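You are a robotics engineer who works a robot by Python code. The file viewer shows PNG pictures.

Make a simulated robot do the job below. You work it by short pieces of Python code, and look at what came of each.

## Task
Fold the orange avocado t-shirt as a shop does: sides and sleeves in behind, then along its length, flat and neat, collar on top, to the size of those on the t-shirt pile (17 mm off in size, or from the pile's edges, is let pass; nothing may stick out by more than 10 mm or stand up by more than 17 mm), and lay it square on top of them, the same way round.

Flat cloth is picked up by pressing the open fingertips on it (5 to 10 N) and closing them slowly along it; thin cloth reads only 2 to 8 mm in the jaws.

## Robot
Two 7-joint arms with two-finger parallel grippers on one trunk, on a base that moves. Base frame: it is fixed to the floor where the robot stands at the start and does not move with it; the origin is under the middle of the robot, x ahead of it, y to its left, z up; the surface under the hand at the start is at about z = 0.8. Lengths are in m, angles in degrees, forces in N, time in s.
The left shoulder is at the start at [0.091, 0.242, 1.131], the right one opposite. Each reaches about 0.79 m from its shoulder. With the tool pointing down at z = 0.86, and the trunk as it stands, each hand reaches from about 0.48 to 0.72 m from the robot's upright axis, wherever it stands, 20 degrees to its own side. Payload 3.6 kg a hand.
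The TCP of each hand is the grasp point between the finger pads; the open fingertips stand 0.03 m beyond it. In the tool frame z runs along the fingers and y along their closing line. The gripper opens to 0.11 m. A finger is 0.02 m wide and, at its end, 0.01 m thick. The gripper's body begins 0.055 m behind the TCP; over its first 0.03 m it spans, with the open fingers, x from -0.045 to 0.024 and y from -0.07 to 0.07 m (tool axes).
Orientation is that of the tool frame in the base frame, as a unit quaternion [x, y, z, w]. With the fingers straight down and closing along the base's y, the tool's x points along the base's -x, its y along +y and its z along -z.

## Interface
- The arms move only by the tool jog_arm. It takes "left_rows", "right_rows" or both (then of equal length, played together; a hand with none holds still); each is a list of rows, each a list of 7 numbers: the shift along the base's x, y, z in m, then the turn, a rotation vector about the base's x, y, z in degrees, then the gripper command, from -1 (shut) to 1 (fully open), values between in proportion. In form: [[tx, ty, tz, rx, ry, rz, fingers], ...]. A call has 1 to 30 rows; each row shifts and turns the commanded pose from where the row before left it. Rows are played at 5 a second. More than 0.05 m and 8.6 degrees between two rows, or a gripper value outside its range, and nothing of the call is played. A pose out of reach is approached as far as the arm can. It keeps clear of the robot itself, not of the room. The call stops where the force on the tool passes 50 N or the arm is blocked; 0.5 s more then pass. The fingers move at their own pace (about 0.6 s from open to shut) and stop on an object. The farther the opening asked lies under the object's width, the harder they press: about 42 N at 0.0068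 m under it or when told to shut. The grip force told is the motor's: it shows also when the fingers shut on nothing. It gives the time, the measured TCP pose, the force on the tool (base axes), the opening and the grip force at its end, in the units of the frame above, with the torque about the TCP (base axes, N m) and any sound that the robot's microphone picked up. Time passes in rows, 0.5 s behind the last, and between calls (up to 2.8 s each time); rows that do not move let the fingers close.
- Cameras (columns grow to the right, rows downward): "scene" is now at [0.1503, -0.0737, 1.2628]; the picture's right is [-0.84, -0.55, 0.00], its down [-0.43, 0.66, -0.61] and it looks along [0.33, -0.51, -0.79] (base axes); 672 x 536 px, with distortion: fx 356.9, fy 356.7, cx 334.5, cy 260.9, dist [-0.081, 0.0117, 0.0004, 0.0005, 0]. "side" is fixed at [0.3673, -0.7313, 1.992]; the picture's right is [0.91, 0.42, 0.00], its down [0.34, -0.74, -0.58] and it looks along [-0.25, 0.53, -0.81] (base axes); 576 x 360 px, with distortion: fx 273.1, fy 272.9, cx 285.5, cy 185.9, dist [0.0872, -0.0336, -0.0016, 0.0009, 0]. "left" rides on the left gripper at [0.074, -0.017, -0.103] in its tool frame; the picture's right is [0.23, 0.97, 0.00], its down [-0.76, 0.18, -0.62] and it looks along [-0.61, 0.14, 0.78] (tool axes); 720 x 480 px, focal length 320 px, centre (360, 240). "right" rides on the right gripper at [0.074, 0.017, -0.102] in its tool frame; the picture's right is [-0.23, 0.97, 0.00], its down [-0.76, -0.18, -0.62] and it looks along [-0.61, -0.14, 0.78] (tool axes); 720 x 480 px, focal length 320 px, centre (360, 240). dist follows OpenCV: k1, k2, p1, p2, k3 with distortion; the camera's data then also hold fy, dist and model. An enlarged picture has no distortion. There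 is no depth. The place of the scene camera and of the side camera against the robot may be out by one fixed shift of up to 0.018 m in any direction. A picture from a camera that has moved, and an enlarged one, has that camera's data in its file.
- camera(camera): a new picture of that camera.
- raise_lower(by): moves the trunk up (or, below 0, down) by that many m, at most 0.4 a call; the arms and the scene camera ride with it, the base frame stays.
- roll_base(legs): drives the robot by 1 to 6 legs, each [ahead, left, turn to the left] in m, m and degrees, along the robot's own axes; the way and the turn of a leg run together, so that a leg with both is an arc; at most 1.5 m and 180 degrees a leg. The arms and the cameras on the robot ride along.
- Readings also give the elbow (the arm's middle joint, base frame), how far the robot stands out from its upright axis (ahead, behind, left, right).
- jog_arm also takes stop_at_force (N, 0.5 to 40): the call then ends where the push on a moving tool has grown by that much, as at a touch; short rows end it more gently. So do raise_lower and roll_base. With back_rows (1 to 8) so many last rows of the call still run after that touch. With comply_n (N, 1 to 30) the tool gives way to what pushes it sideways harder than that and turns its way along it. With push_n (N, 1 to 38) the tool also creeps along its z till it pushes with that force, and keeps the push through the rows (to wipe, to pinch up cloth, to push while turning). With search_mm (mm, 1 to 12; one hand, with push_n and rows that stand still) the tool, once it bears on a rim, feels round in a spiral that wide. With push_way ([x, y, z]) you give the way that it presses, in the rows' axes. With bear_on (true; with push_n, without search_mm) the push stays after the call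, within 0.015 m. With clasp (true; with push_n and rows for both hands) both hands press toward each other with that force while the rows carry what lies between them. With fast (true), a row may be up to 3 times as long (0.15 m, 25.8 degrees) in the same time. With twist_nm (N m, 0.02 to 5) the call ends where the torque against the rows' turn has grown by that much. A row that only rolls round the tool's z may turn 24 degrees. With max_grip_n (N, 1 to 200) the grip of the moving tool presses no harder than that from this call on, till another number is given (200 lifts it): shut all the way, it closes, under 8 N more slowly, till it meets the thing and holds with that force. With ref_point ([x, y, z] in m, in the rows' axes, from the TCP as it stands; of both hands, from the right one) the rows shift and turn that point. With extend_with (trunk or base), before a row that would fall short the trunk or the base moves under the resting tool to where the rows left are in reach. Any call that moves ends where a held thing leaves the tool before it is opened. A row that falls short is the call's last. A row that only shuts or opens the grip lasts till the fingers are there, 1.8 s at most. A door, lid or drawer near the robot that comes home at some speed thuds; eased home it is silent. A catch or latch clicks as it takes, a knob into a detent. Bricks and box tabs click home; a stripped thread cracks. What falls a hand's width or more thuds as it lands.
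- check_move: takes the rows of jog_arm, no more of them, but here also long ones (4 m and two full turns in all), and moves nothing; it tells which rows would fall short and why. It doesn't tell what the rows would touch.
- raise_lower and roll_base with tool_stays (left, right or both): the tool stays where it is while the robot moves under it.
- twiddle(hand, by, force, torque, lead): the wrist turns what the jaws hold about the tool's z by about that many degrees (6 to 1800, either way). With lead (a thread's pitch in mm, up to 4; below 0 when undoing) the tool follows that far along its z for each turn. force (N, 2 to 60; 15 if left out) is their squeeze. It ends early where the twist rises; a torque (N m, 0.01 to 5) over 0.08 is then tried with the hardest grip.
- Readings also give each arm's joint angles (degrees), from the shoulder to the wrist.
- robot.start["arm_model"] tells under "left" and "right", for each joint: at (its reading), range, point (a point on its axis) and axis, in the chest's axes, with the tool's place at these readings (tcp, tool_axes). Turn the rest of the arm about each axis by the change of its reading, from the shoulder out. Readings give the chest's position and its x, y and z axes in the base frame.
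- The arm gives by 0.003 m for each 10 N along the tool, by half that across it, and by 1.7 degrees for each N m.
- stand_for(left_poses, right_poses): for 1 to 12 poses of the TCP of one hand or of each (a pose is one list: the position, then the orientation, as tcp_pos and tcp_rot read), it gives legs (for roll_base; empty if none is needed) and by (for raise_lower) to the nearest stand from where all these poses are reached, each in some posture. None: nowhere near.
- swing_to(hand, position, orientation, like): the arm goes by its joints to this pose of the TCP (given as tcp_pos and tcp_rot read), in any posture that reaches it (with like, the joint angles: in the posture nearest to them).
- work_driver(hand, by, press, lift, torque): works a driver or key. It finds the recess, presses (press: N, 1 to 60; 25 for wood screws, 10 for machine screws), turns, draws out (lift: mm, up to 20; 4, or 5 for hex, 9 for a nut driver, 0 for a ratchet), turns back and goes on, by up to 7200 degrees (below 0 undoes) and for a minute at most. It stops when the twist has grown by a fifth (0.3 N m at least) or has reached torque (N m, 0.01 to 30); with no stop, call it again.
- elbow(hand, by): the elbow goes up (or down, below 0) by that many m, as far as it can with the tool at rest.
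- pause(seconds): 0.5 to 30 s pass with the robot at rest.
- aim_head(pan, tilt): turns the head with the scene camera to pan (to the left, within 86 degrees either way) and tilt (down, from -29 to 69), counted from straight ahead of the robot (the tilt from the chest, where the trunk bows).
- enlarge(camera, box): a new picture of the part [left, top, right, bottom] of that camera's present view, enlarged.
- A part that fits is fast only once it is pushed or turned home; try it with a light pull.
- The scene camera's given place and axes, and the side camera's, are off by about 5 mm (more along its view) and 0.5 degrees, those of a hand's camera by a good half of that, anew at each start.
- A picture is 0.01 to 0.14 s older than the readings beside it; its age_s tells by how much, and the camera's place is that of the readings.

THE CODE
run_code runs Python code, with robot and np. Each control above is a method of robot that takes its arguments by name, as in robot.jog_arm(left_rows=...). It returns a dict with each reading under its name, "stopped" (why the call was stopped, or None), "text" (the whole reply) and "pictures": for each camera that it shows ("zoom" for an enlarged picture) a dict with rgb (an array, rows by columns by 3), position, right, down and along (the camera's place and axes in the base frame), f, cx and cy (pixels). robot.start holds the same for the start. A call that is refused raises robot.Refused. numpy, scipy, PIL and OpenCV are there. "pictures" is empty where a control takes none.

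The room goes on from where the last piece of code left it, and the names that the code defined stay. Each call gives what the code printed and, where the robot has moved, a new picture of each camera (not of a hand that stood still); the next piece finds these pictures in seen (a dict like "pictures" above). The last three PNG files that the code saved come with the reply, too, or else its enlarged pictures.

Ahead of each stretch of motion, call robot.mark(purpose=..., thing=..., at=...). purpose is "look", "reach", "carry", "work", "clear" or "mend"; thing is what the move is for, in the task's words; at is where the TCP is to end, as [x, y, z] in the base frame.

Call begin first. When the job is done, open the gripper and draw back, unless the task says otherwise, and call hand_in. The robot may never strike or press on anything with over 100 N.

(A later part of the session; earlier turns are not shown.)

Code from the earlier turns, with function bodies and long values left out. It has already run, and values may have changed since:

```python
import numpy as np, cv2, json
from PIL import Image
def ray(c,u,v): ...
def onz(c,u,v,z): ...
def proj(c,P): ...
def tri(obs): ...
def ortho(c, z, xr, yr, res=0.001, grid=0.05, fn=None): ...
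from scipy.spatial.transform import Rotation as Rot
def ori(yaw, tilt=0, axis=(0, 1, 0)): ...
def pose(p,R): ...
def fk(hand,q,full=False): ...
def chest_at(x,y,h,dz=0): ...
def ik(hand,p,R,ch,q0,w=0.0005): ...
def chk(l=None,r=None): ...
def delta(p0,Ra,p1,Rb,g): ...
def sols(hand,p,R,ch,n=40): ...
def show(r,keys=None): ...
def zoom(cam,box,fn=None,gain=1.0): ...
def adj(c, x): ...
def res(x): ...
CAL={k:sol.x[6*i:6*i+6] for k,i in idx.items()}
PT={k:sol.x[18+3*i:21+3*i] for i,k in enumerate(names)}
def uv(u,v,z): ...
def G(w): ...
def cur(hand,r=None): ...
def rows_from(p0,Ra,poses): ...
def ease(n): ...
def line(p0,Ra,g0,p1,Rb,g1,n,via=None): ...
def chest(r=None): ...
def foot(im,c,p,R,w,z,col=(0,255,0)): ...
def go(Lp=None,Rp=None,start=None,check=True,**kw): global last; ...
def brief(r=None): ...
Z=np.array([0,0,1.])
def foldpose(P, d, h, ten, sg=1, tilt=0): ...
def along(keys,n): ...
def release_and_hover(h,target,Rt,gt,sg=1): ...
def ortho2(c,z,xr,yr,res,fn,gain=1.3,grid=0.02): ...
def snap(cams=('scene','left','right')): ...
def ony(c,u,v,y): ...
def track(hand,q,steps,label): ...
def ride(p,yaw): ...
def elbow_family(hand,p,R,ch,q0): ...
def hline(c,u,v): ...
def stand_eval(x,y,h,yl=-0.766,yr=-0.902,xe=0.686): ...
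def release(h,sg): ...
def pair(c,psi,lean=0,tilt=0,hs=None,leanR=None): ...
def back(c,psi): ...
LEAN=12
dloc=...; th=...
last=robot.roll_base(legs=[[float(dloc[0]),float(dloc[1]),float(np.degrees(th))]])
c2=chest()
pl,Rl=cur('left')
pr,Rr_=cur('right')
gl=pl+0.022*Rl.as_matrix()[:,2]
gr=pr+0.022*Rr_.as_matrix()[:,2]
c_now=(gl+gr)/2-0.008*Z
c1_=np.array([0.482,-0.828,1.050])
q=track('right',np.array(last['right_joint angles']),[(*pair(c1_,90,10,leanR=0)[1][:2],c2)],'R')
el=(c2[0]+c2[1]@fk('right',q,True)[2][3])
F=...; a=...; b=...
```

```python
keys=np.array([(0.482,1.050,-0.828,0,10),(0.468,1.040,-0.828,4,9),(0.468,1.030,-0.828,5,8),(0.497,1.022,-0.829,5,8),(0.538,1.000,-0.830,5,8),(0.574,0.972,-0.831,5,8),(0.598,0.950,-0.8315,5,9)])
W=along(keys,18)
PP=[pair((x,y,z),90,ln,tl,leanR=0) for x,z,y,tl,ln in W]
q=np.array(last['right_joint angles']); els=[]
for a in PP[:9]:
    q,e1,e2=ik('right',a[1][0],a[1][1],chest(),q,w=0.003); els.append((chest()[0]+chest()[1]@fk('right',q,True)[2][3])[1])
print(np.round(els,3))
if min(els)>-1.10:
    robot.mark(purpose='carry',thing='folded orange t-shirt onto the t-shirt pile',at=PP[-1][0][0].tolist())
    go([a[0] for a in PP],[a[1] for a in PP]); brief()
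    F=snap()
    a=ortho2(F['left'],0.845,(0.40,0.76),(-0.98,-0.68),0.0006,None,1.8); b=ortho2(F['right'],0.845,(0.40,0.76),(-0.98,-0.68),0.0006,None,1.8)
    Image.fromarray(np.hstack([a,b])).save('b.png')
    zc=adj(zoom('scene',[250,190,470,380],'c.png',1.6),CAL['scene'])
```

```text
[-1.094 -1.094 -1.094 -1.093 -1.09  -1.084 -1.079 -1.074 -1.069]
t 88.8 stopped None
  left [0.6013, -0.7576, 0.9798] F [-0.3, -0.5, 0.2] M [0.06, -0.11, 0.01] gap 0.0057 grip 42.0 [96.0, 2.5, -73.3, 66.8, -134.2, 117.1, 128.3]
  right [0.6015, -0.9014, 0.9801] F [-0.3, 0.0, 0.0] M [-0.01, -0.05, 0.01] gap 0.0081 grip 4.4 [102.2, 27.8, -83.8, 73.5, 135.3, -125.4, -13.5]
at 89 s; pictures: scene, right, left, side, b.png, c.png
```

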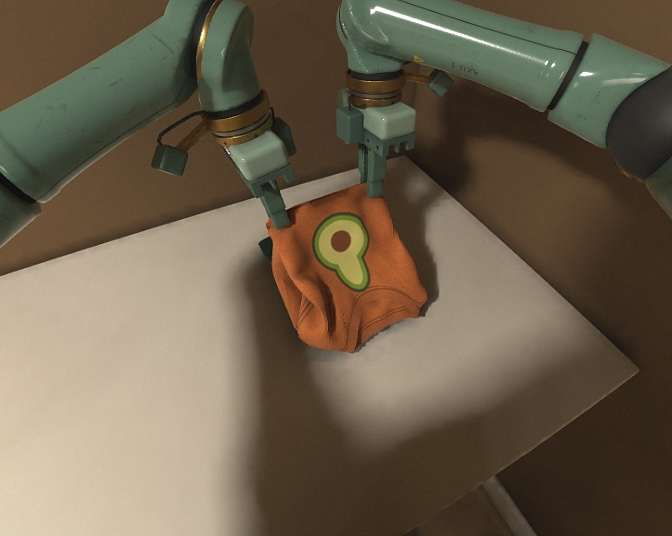

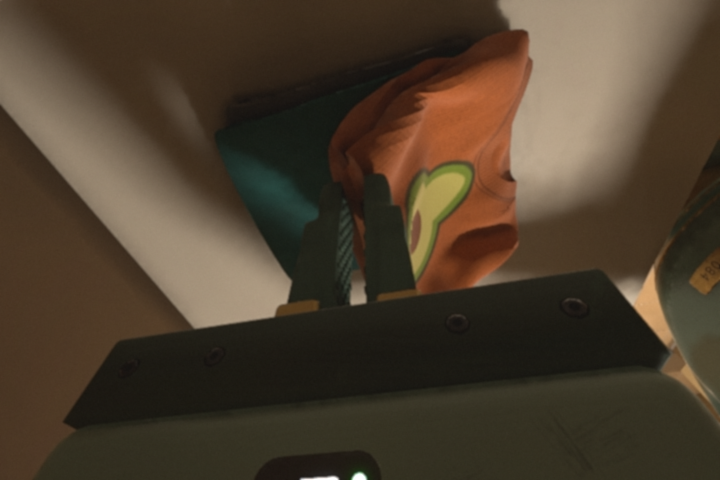

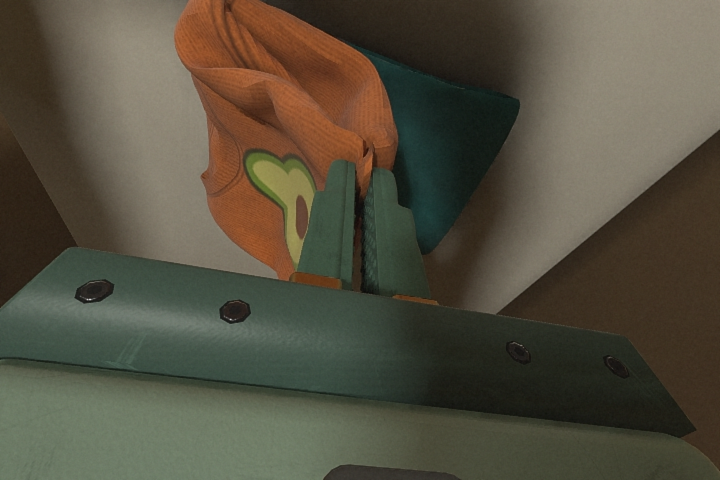

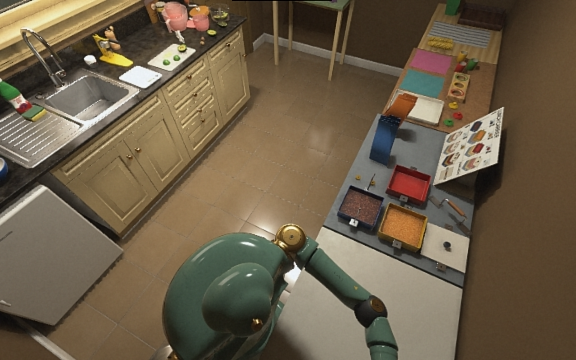

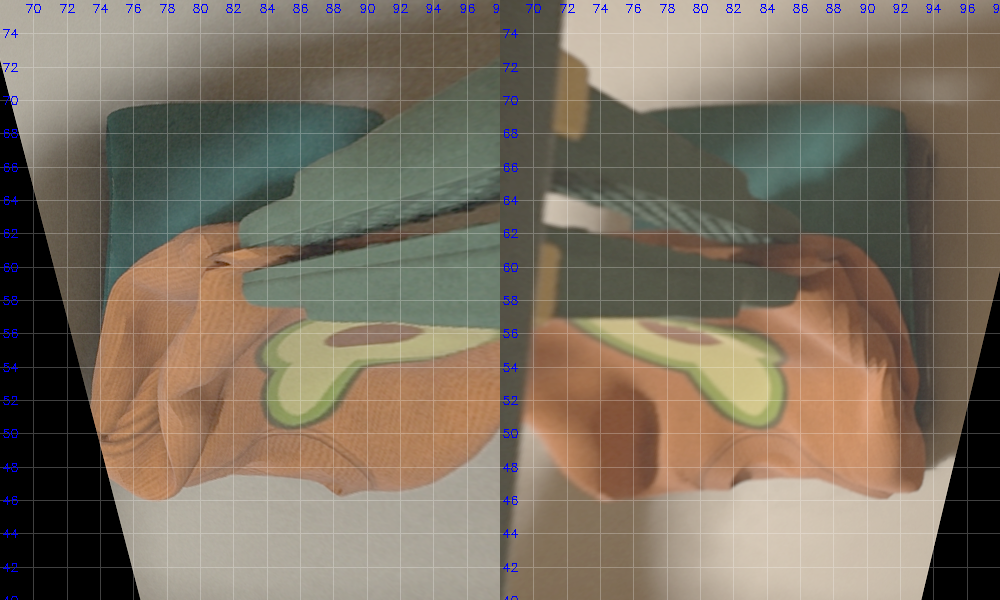

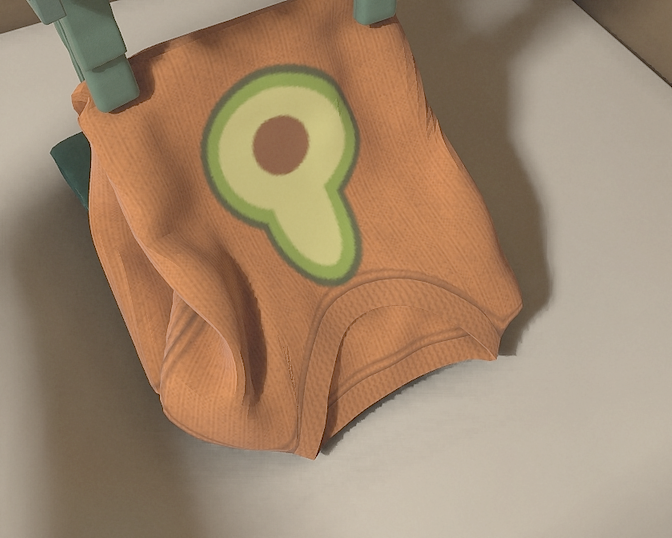

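```python
zl=adj(zoom('left',[150,0,430,187],'a.png',1.6),CAL['left'])
zr=adj(zoom('right',[300,10,560,290],'b.png',1.8),CAL['right'])
zc=adj(zoom('scene',[255,215,375,365],'c.png',1.6),CAL['scene'])
```

```text
at 89 s; pictures: a.png, b.png, c.png
```

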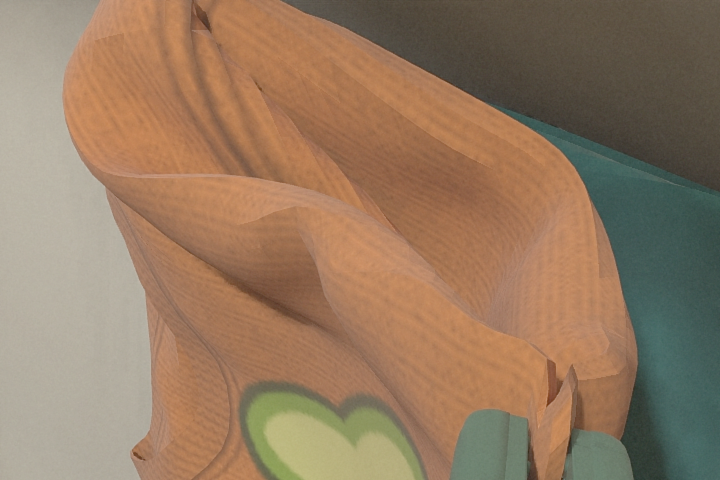

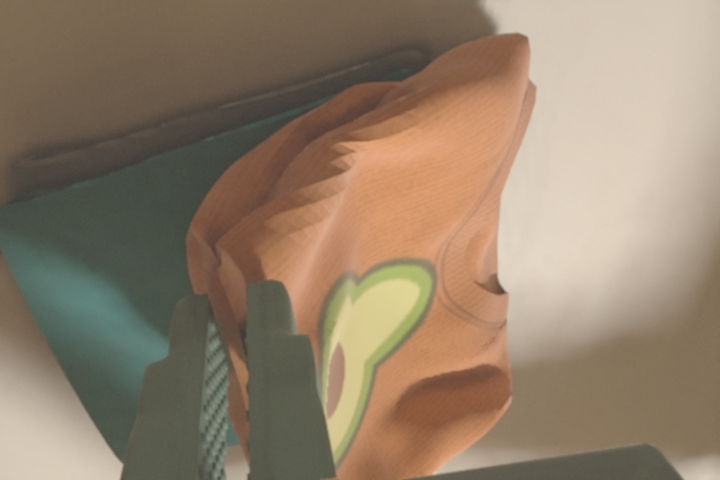

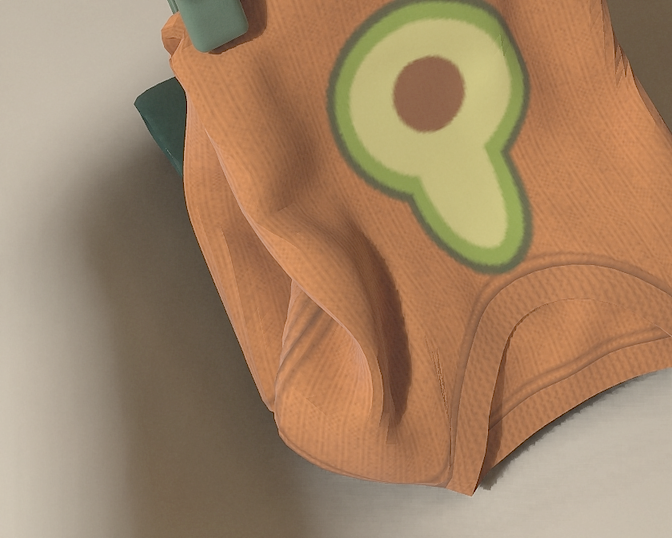

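```python
keys=np.array([(0.598,0.950,-0.8315,5,9),(0.637,0.925,-0.832,5,9),(0.666,0.892,-0.833,5,10),(0.680,0.872,-0.8335,5,11),(0.686,0.862,-0.8335,4.5,12)])
W=along(keys,14)
PP=[pair((x,y,z),90,ln,tl,leanR=0) for x,z,y,tl,ln in W]
robot.mark(purpose='carry',thing='folded orange t-shirt onto the t-shirt pile',at=PP[-1][0][0].tolist())
if go([a[0] for a in PP],[a[1] for a in PP]):
    brief()
    F=snap()
    a=ortho2(F['left'],0.855,(0.44,0.76),(-0.98,-0.68),0.0006,None,1.8); b=ortho2(F['right'],0.855,(0.44,0.76),(-0.98,-0.68),0.0006,None,1.8)
    Image.fromarray(np.hstack([a,b])).save('b.png')
    zc=adj(zoom('scene',[240,190,460,370],'c.png',1.6),CAL['scene'])
```

```text
t 92.2 stopped None
  left [0.6882, -0.7583, 0.8916] F [-0.3, -0.3, 0.2] M [0.01, -0.05, 0.0] gap 0.0057 grip 41.6 [91.4, -8.5, -72.6, 29.1, -131.2, 101.2, 108.5]
  right [0.687, -0.9048, 0.8918] F [-0.3, 0.4, 0.1] M [-0.03, 0.01, 0.02] gap 0.0081 grip 5.0 [95.1, 0.7, -78.8, 17.9, 114.7, -112.3, -50.3]
at 92 s; pictures: scene, right, left, side, b.png, c.png
```

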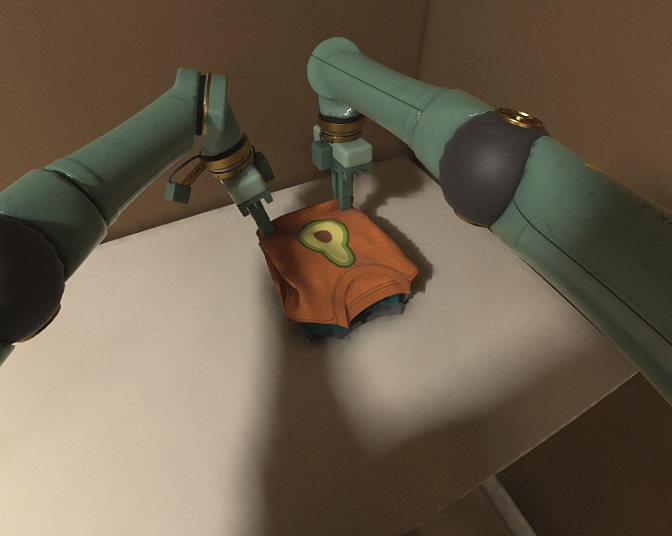

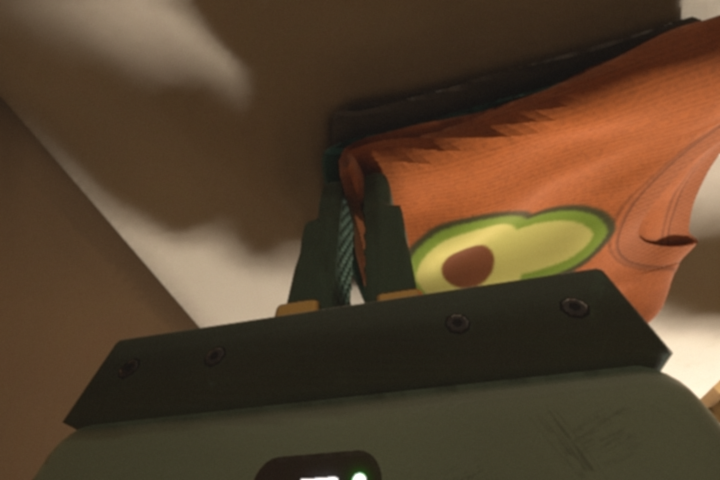

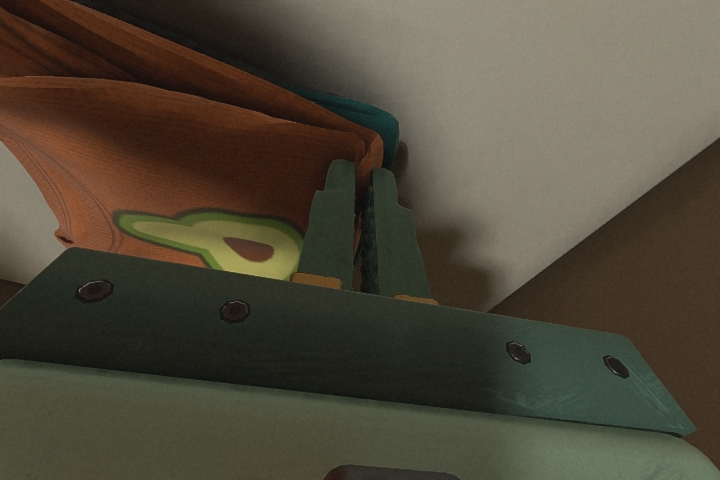

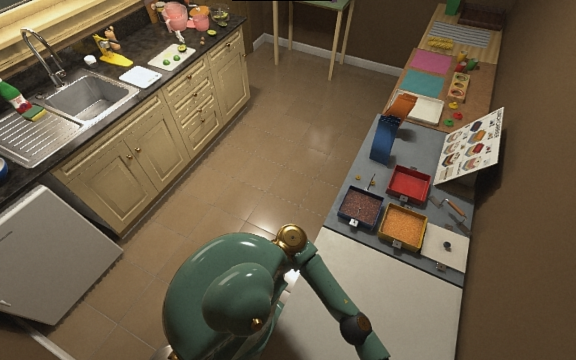

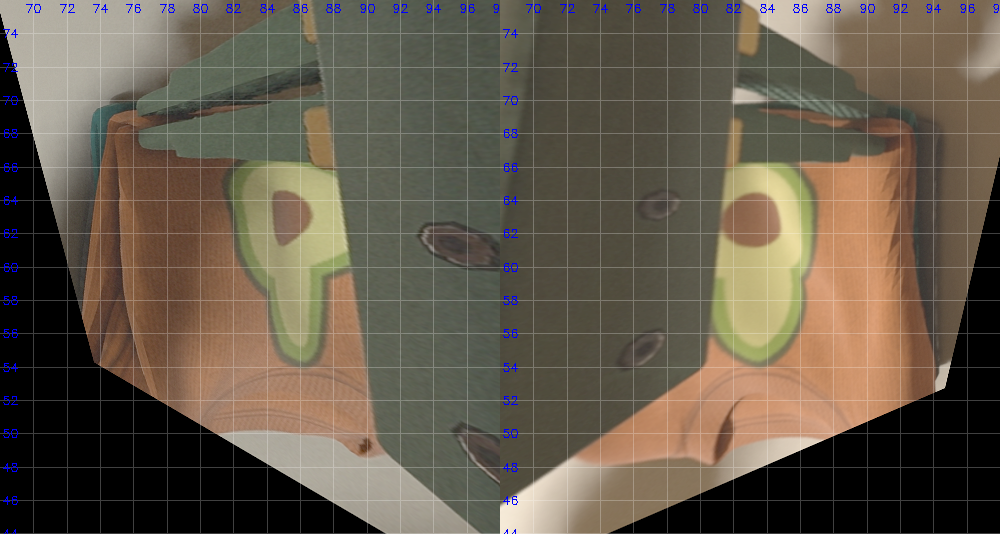

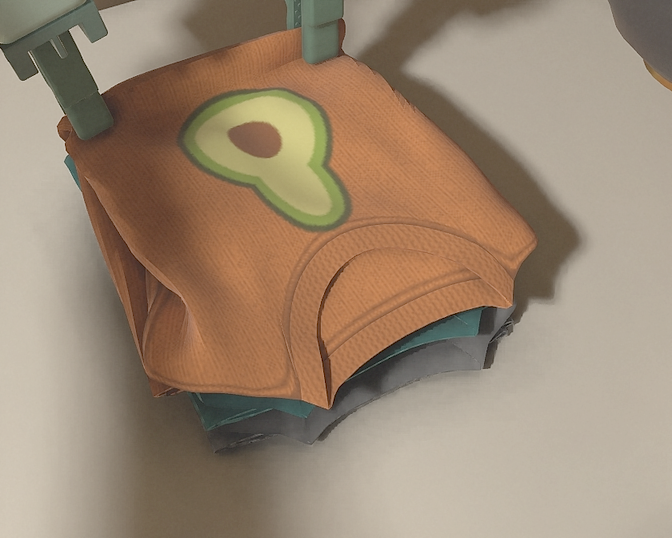

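```python
zl=adj(zoom('left',[0,0,420,280],'a.png',1.8),CAL['left'])
zr=adj(zoom('right',[300,0,720,330],'b.png',1.8),CAL['right'])
zc2=adj(zoom('scene',[250,220,370,345],'c.png',1.7),CAL['scene'])
print('pit',tri([(zc,256,139),(F['right'],468,265),(F['left'],248,250)]))
print('avocado tip',tri([(zc,332,229),(F['right'],614,222),(F['left'],113,216)]))
print('collar R',tri([(zc,512,307),(F['left'],55,234)]))
print('collar L',tri([(zc,330,408),(F['right'],696,241)]))
for z in (0.845,0.855,0.865,0.875): print(z,'L shoulder',onz(zc,146,372,z),'hem L',onz(zc,155,396,z),'R shoulder',onz(zc,536,243,z),'ridge',onz(zc,170,285,z))
```

```text
pit (array([ 0.632, -0.84 ,  0.864]), [0.0027, 0.0027, 0.0012])
avocado tip (array([ 0.551, -0.844,  0.863]), [0.006, 0.0059, 0.0017])
collar R (array([ 0.481, -0.901,  0.85 ]), [0.0009, 0.0009])
collar L (array([ 0.473, -0.796,  0.847]), [0.0033, 0.0033])
0.845 L shoulder [ 0.535 -0.727  0.845] hem L [ 0.521 -0.726  0.845] R shoulder [ 0.511 -0.94   0.845] ridge [ 0.577 -0.759  0.845]
0.855 L shoulder [ 0.528 -0.726  0.855] hem L [ 0.514 -0.724  0.855] R shoulder [ 0.505 -0.933  0.855] ridge [ 0.57  -0.756  0.855]
0.865 L shoulder [ 0.522 -0.724  0.865] hem L [ 0.508 -0.722  0.865] R shoulder [ 0.499 -0.926  0.865] ridge [ 0.562 -0.754  0.865]
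0.875 L shoulder [ 0.515 -0.722  0.875] hem L [ 0.502 -0.721  0.875] R shoulder [ 0.493 -0.92   0.875] ridge [ 0.555 -0.751  0.875]
at 92 s; pictures: a.png, b.png, c.png
```

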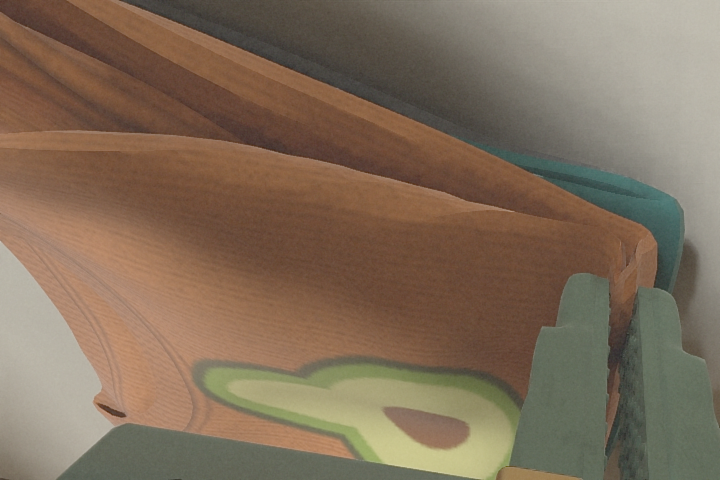

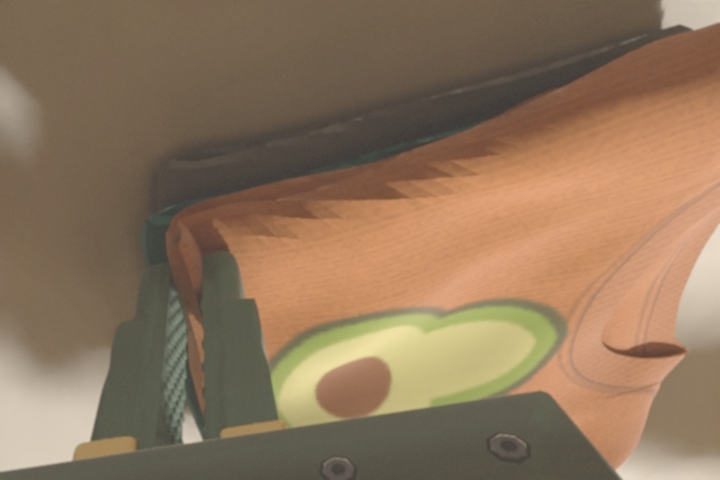

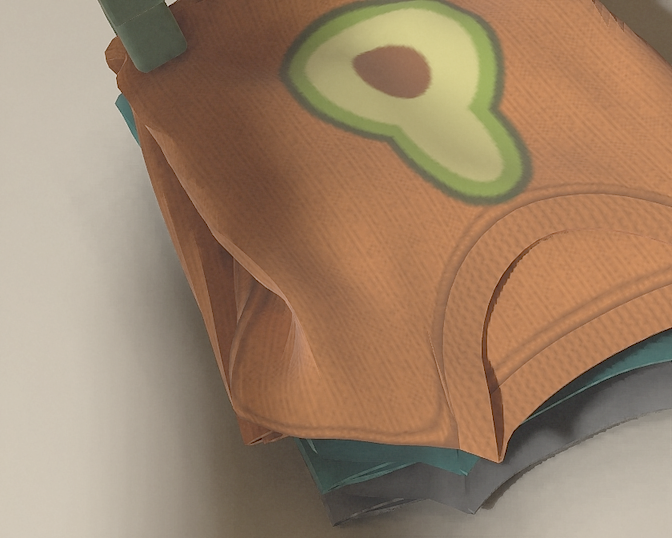

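```python
for k in ('teal collar L','teal collar R','grey collar L','grey collar R','teal hem L','grey hem L'): print(k,proj(zc,PT[k]).round(0))
robot.mark(purpose='work',thing='press the fold of the orange t-shirt onto the pile',at=[0.688,-0.758,0.878])
PP=[pair((0.686,-0.8335,0.862-0.004*t),90,12,4.5-2.5*t,leanR=0) for t in (0.5,1)]
if go([a[0] for a in PP],[a[1] for a in PP]):
    still=[[0,0,0,0,0,0,-1]]*9
    last=robot.jog_arm(left_rows=still,right_rows=still,push_n=4); brief()
    zl2=adj(zoom('left',[200,40,470,220],'a.png',2.0),CAL['left'])
    zr2=adj(zoom('right',[270,60,540,240],'b.png',2.2),CAL['right'])
```

```text
teal collar L [307. 417.]
teal collar R [479. 334.]
grey collar L [314. 443.]
grey collar R [484. 368.]
teal hem L [209. 429.]
grey hem L [217. 452.]
t 95.2 stopped None
  left [0.6861, -0.7593, 0.8823] F [-0.1, -0.9, 2.6] M [0.03, -0.04, 0.01] gap 0.0057 grip 41.9 [89.5, -5.9, -73.0, 35.8, -132.8, 98.7, 113.1]
  right [0.6876, -0.9036, 0.8818] F [0.3, -0.5, 3.0] M [0.05, -0.04, 0.01] gap 0.0081 grip 4.9 [93.0, 6.6, -79.4, 30.5, 112.8, -108.9, -45.2]
at 95 s; pictures: scene, right, left, side, a.png, b.png
```

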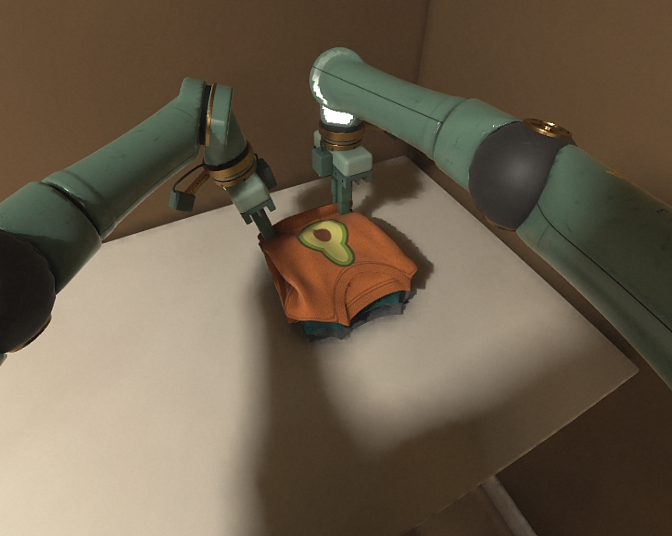

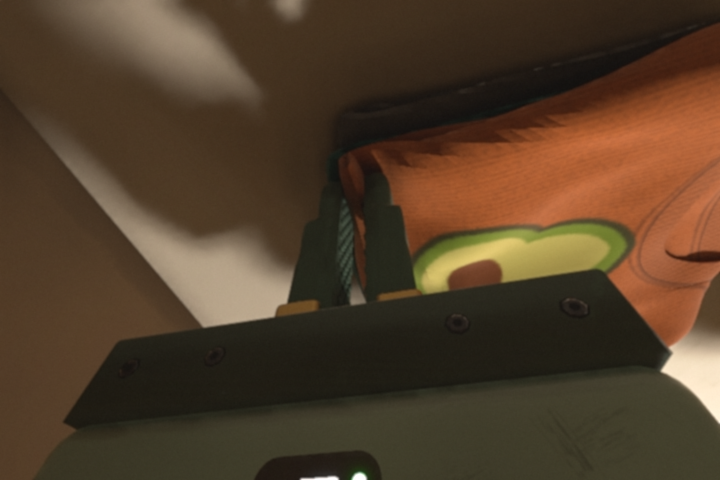

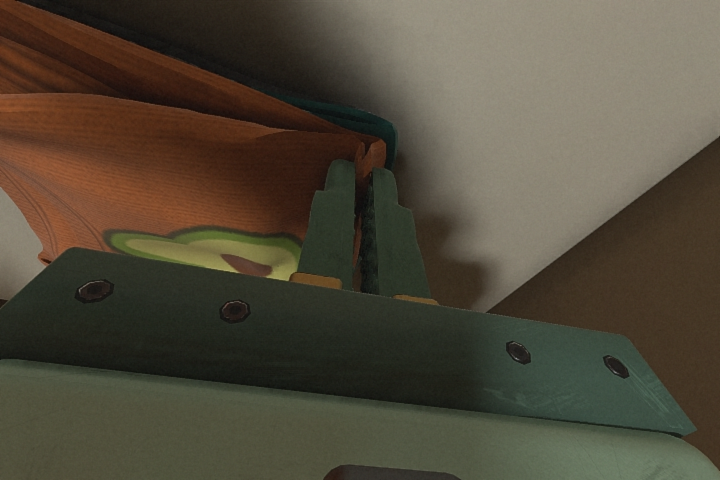

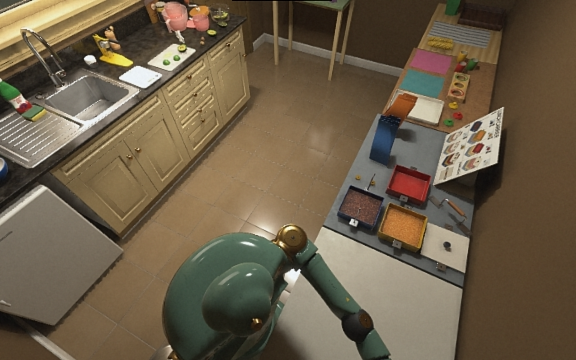

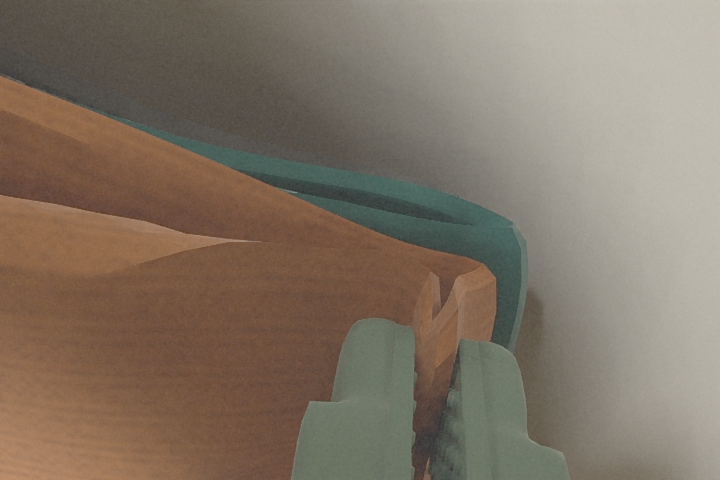

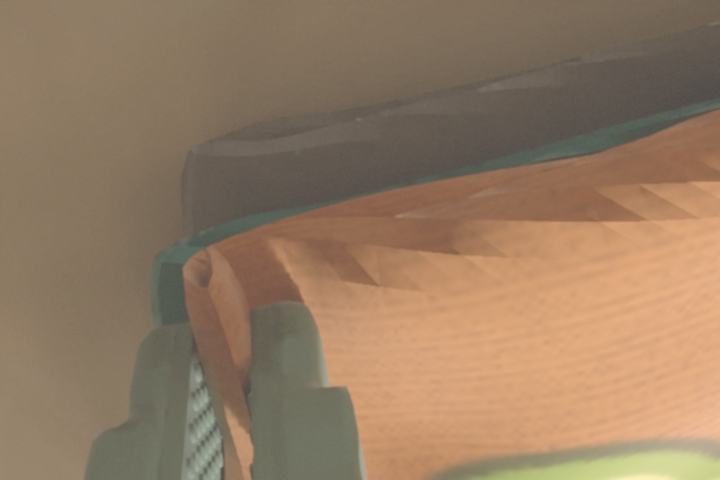

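```python
X_=np.array([1.,0,0]); Y_=np.array([0,1.,0])
def rel2(h):
    p,R=cur(h); out=[]
    for w,dz,dx,tl in ((0.014,0.004,0.002,0),(0.026,0.007,0.005,-1),(0.038,0.011,0.008,-2),(0.048,0.02,0.009,-2.5),(0.05,0.04,0.006,-2.5),(0.05,0.06,-0.002,-2.5)):
        out.append((p+Z*dz+X_*dx,Rot.from_euler('y',tl,degrees=True)*R,G(w)))
    return out
Lp=rel2('left'); Rp=rel2('right')
robot.mark(purpose='clear',thing='orange t-shirt, length fold',at=Lp[-1][0].tolist())
if go(Lp,Rp):
    brief()
    F=snap()
    zc=adj(zoom('scene',[240,190,440,350],'c.png',1.6),CAL['scene'])
    a=ortho2(F['left'],0.86,(0.46,0.74),(-0.98,-0.68),0.0006,None,1.8); b=ortho2(F['right'],0.86,(0.46,0.74),(-0.98,-0.68),0.0006,None,1.8)
    Image.fromarray(np.hstack([a,b])).save('b.png')
```

```text
t 97.0 stopped None
  left [0.6846, -0.7598, 0.942] F [0.1, 0.0, 0.3] M [0.0, 0.01, 0.0] gap 0.0507 grip 0.1 [95.0, -2.7, -74.0, 44.4, -133.1, 104.0, 116.7]
  right [0.6851, -0.9045, 0.9416] F [-0.4, -0.3, -0.2] M [0.03, -0.04, 0.01] gap 0.0513 grip 0.0 [97.2, 12.2, -77.4, 42.5, 116.9, -115.7, -35.8]
at 97 s; pictures: scene, right, left, side, c.png, b.png
```

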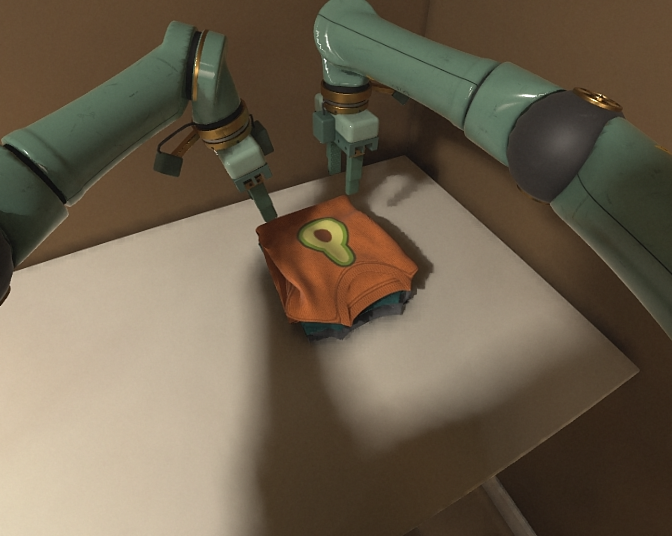

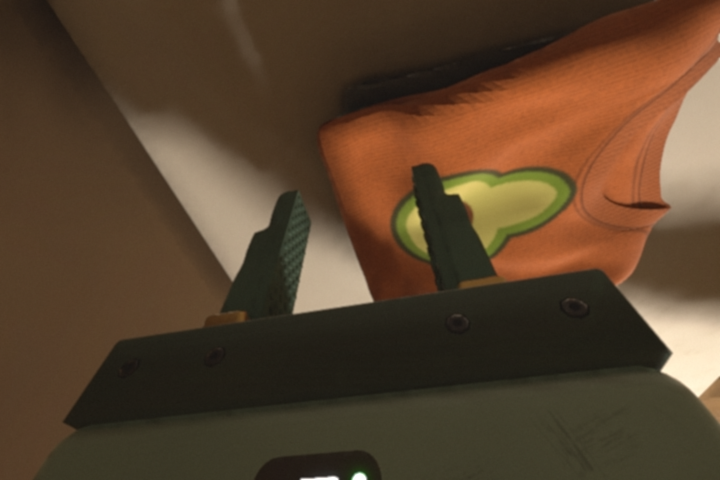

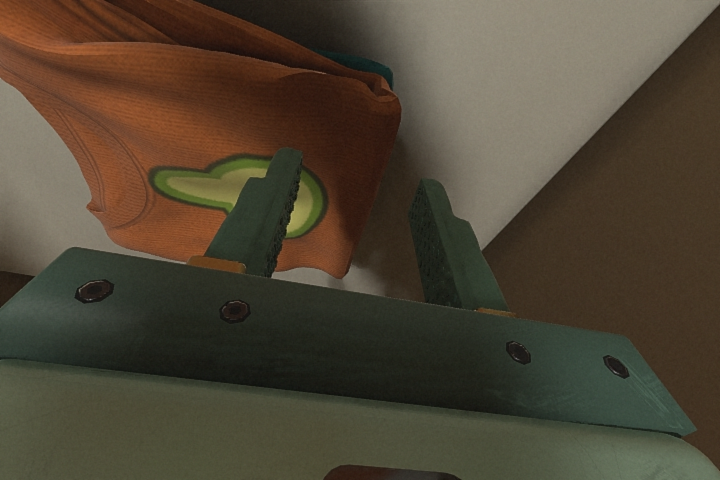

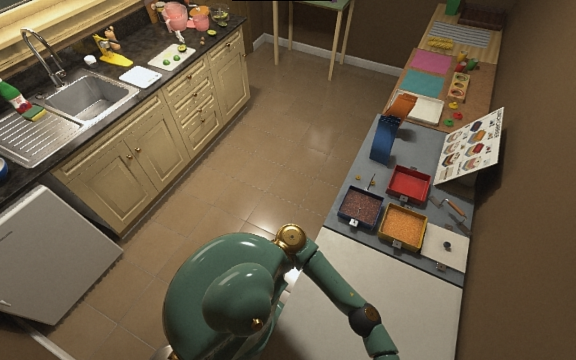

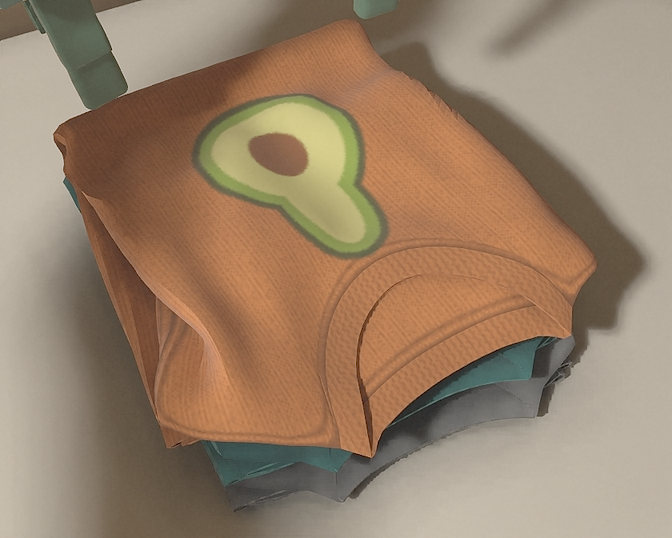

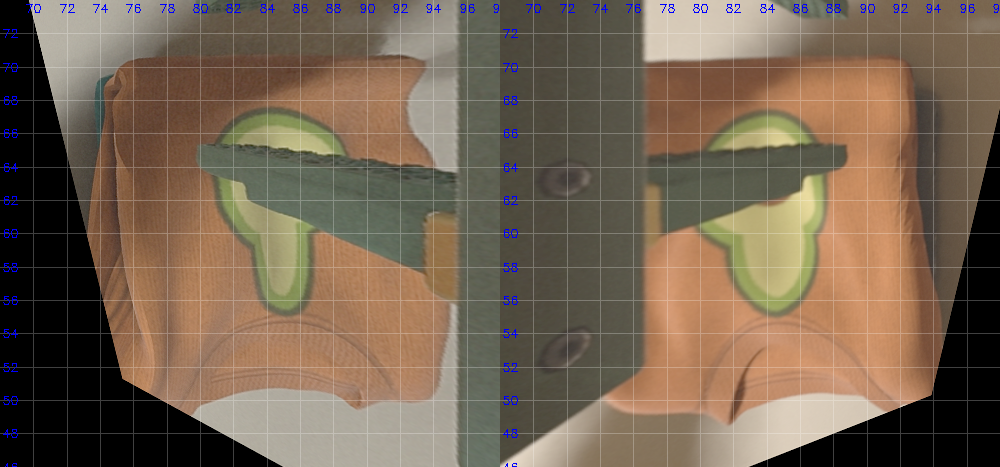

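```python
print('far L',tri([(zc,57,133),(F['left'],398,100)]))
print('far R',tri([(zc,352,20),(F['right'],322,128),(F['left'],343,278)]))
print('collar R',tri([(zc,571,336),(F['left'],86,206)]))
print('collar L',tri([(zc,371,457),(F['right'],671,207)]))
print('avocado tip',tri([(zc,364,257),(F['right'],577,189),(F['left'],148,176)]))
print('R shoulder',tri([(zc,596,262),(F['left'],108,238)]))
def curve3d(ca,pa,cb,pb):
    # points pa in camera a against a polyline pb in camera b
    pb=np.array(pb,float); tt=np.linspace(0,len(pb)-1,120); Q=np.c_[np.interp(tt,range(len(pb)),pb[:,0]),np.interp(tt,range(len(pb)),pb[:,1])]
    for u,v in pa:
        rs=[tri([(ca,u,v),(cb,*q)]) for q in Q]; i=int(np.argmin([r[1][0] for r in rs])); print('  ',(u,v),rs[i],Q[i].round(0))
zl=adj(zoom('left',[0,0,420,280],'a.png',1.8),CAL['left'])
print('ridge'); curve3d(zc,[(110,232),(135,272),(165,297),(195,322),(212,355)],F['left'],[(0,52),(40,45),(100,41),(150,44),(200,51),(260,62),(320,72)])
print('hem edge'); curve3d(zc,[(82,215),(100,265),(120,320),(140,370)],F['left'],[(190,0),(230,15),(280,37),(330,58),(375,78)])
```

```text
far L (array([ 0.699, -0.748,  0.867]), [0.0009, 0.0009])
far R (array([ 0.703, -0.922,  0.866]), [0.0046, 0.0049, 0.0007])
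collar R (array([ 0.485, -0.905,  0.85 ]), [0.0003, 0.0003])
collar L (array([ 0.473, -0.801,  0.845]), [0.0041, 0.0041])
avocado tip (array([ 0.554, -0.844,  0.863]), [0.0051, 0.0052, 0.0008])
R shoulder (array([ 0.503, -0.927,  0.866]), [0.0026, 0.0026])
ridge
   (110, 232) (array([ 0.581, -0.735,  0.914]), [0.0, 0.0]) [77. 43.]
   (135, 272) (array([ 0.575, -0.742,  0.894]), [0.0014, 0.0014]) [98. 41.]
   (165, 297) (array([ 0.576, -0.752,  0.868]), [0.0003, 0.0003]) [141.  43.]
   (195, 322) (array([ 0.552, -0.756,  0.875]), [0.0, 0.0]) [77. 43.]
   (212, 355) (array([ 0.548, -0.762,  0.854]), [0.0015, 0.0015]) [101.  41.]
hem edge
   (82, 215) (array([ 0.649, -0.74 ,  0.857]), [0.0, 0.0]) [306.  48.]
   (100, 265) (array([ 0.618, -0.737,  0.855]), [0.0001, 0.0001]) [241.  20.]
   (120, 320) (array([ 0.592, -0.736,  0.846]), [0.0015, 0.0015]) [190.   0.]
   (140, 370) (array([ 0.581, -0.741,  0.821]), [0.005, 0.005]) [190.   0.]
at 97 s; pictures: a.png
```

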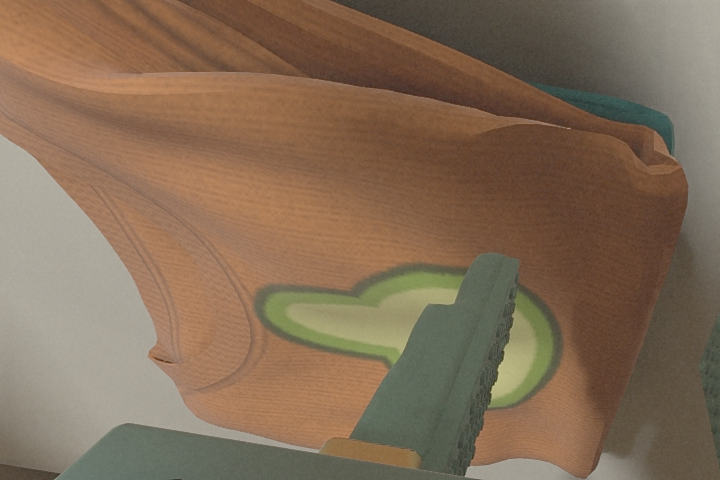

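```python
def leanR(yaw,ang): return Rot.from_euler('x',ang,degrees=True)*ori(yaw)   # ang<0: wrist toward +y
RLb=leanR(270,-28); RRb=ori(0)
print(RLb.as_matrix()[:,2])
pl,Rl=cur('left'); pr,Rr_=cur('right')
g36=G(0.036)
Lp=line(pl,Rl,G(0.05),np.array([0.535,-0.64,0.915]),RLb,-1,14,via=(0.62,-0.66,0.95))
Rp=line(pr,Rr_,G(0.05),np.array([0.545,-0.772,0.945]),RRb,g36,14,via=(0.58,-0.89,0.96))
robot.mark(purpose='mend',thing='orange t-shirt, left side fold that opened at the shoulder',at=Rp[-1][0].tolist())
if go(Lp,Rp):
    show(last)
    F=snap()
    zc=adj(zoom('scene',[250,220,390,345],'c.png',1.6),CAL['scene'])
    zl=adj(zoom('left',[200,60,560,300],'a.png',1.8),CAL['left'])
    zr=adj(zoom('right',[240,0,540,200],'b.png',1.8),CAL['right'])
```

```text
[ 0.    -0.469 -0.883]
stopped None
time_s 100.3
left_tcp_pos [0.5341, -0.6398, 0.9145]
left_tcp_rot [0.687, 0.685, -0.172, 0.171]
left_ft_force [-0.6, 0.0, 0.3]
left_finger_gap 0.0
left_grasp_force 32.5
left_joint angles [69.9, 35.0, -62.3, 117.1, -137.1, 96.0, 147.4]
left_elbow [0.4889, -0.2761, 1.0019]
right_tcp_pos [0.546, -0.7714, 0.9446]
right_tcp_rot [-0.001, 1.0, -0.003, 0.002]
right_ft_force [-0.5, 0.0, 0.0]
right_finger_gap 0.0363
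right_grasp_force 0.1
right_joint angles [110.6, 21.8, -101.3, 96.0, 127.3, -97.9, 88.8]
right_elbow [0.372, -1.0, 1.1739]
robot x, y, heading [0.0763, -0.5882, -13.6]
chest position [0.1446, -0.6026, 1.1354]
stands out [0.55, 0.3, 0.47, 0.4]
at 100 s; pictures: scene, right, left, side, c.png, a.png, b.png
```

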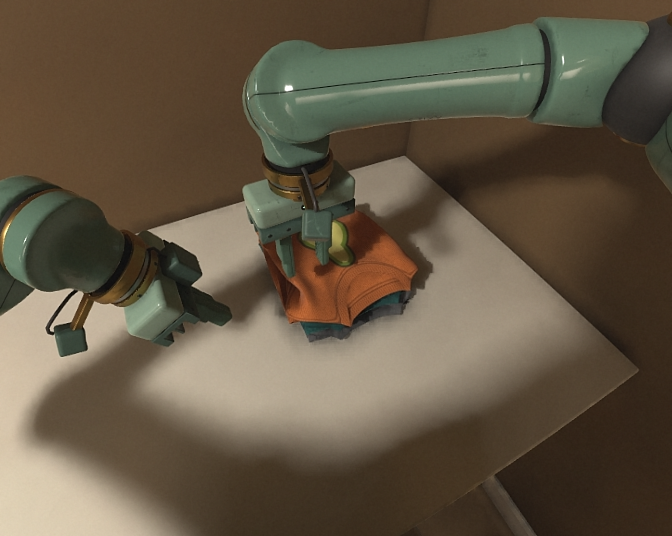

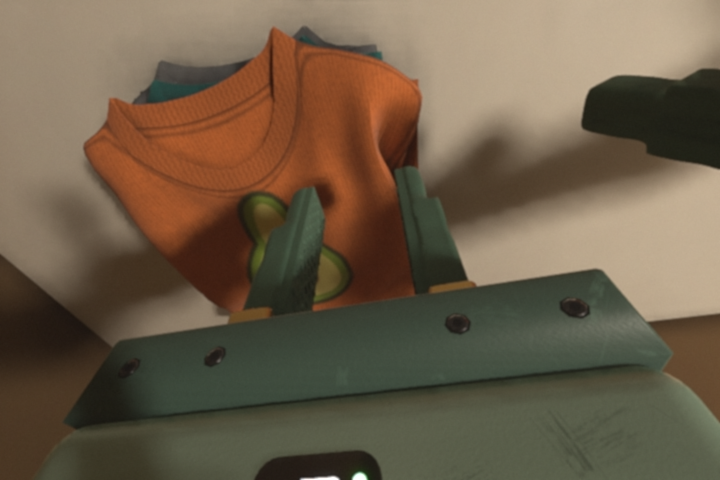

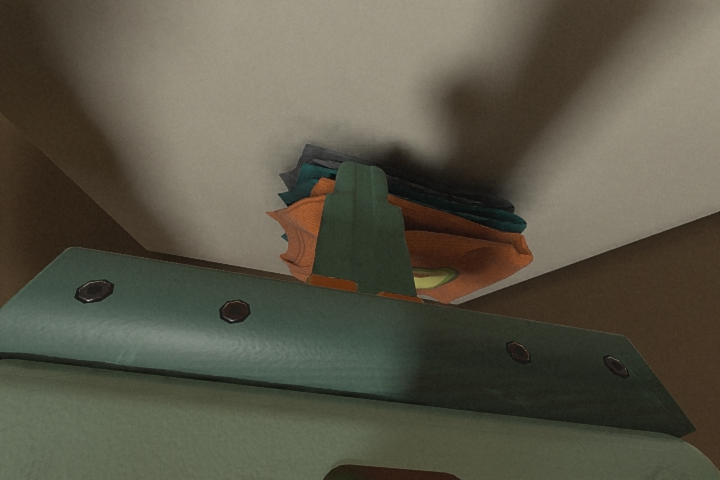

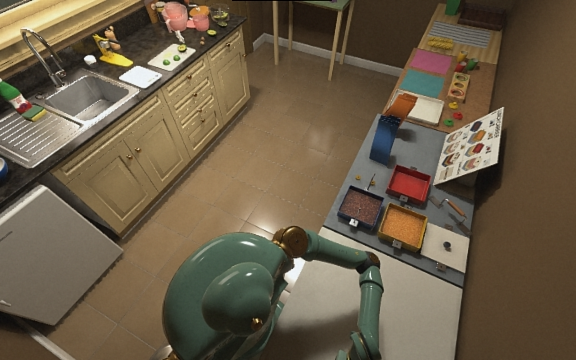

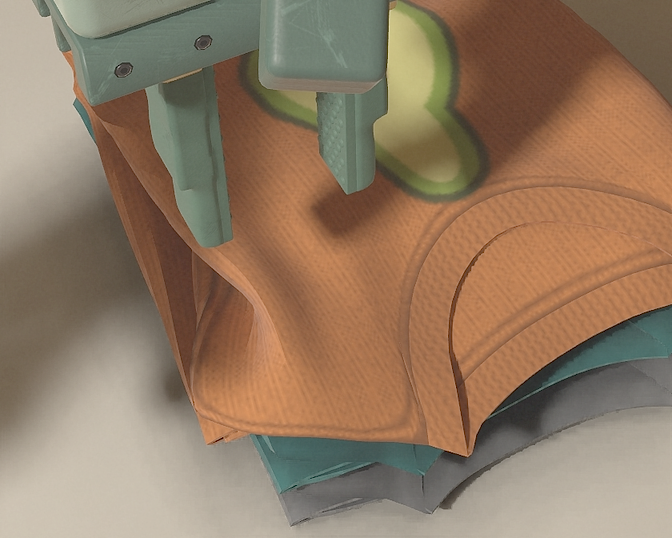

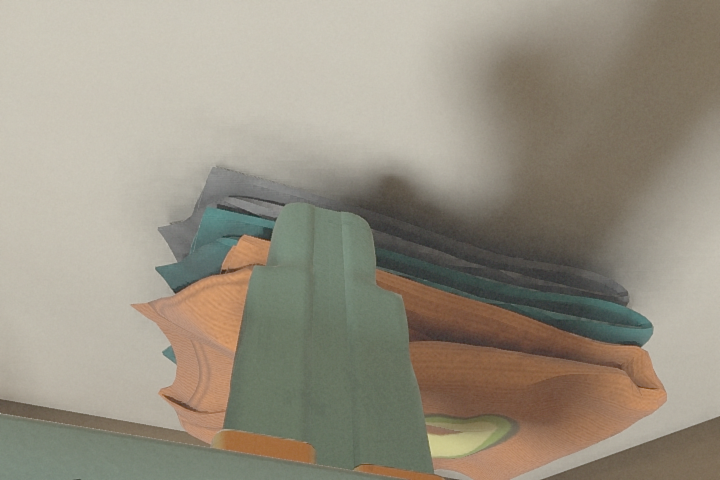

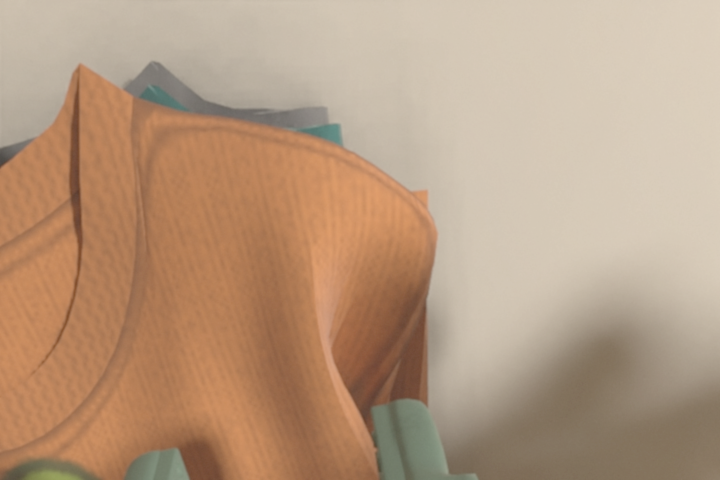

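```python
print('hem L corner',tri([(zc,208,444),(zr,427,191),(zl,245,237)]))
print('L shoulder',tri([(zc,197,404),(zr,433,228),(zl,255,268)]))
print('collar L',tri([(zc,469,455),(zr,80,65),(zl,131,304)]))
print('collar R',tri([(F['right'],110,98),(zl,159,394),(F['scene'],410,290)]))
print('R shoulder',tri([(F['right'],84,148),(F['scene'],418,269)]))
print('teal hem',tri([(zc,280,488),(zr,339,125),(zl,207,208)]),'grey hem',tri([(zc,291,526),(zr,326,108),(zl,214,166)]))
print('ridge start',tri([(zc,266,318),(zr,328,345)]))
print('far L',tri([(F['scene'],257,229),(zl,666,398)]))
a=ortho2(F['right'],0.862,(0.46,0.66),(-0.96,-0.70),0.0004,'b.png',1.5,grid=0.01)
```

```text
hem L corner (array([ 0.519, -0.727,  0.846]), [0.0008, 0.0005, 0.0011])
L shoulder (array([ 0.525, -0.727,  0.858]), [0.0024, 0.0008, 0.002])
collar L (array([ 0.475, -0.799,  0.846]), [0.0009, 0.0011, 0.0018])
collar R (array([ 0.485, -0.906,  0.849]), [0.0017, 0.0019, 0.0007])
R shoulder (array([ 0.507, -0.934,  0.861]), [0.0007, 0.0007])
teal hem (array([ 0.503, -0.744,  0.826]), [0.0018, 0.001, 0.0023]) grey hem (array([ 0.502, -0.746,  0.803]), [0.0012, 0.0013, 0.0018])
ridge start (array([ 0.542, -0.758,  0.867]), [0.0011, 0.0011])
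far L (array([ 0.699, -0.749,  0.865]), [0.0013, 0.0013])
at 100 s; pictures: b.png
```

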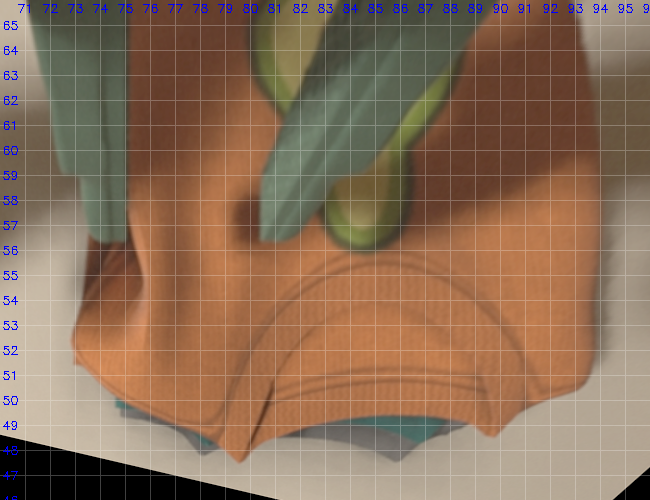

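```python
pr,Rr_=cur('right')
T=np.array([0.541,-0.761,0.8855])
robot.mark(purpose='mend',thing='orange t-shirt, left side fold at the shoulder',at=T.tolist())
if go(None,line(pr,Rr_,g36,T,RRb,g36,6),stop_at_force=3):
    brief()
    zoom('right',[240,80,480,240],'a.png',1.6)
    rows=[[0,0,0,0,0,0,G(w)] for w in (0.031,0.026,0.021,0.016,0.011,0.006)]+[[0,0,0,0,0,0,-1]]*2
    last=robot.jog_arm(right_rows=rows); brief()
    zoom('right',[240,80,480,240],'b.png',1.6); zoom('scene',[250,220,390,345],'c.png',1.6)
```

```text
t 103.0 stopped None
  left [0.535, -0.6396, 0.9148] F [-0.3, -0.1, 0.5] M [0.05, -0.04, 0.03] gap 0.0 grip 32.4 [70.0, 35.0, -62.3, 116.9, -137.0, 96.1, 147.3]
  right [0.5402, -0.7606, 0.8857] F [0.2, -0.2, 0.4] M [0.01, 0.0, 0.02] gap 0.0363 grip 0.1 [103.8, 20.2, -103.2, 95.7, 119.0, -92.8, 88.6]
t 106.2 stopped None
  left [0.535, -0.6396, 0.9149] F [-0.4, -0.2, 0.6] M [0.06, -0.05, 0.03] gap 0.0 grip 32.6 [70.0, 35.0, -62.3, 116.9, -137.0, 96.1, 147.3]
  right [0.5407, -0.7612, 0.8864] F [-0.2, -0.2, 0.4] M [0.05, -0.04, 0.01] gap 0.0036 grip 42.0 [103.8, 20.5, -103.0, 95.7, 119.1, -92.6, 88.6]
at 106 s; pictures: scene, right, side, a.png, b.png, c.png
```

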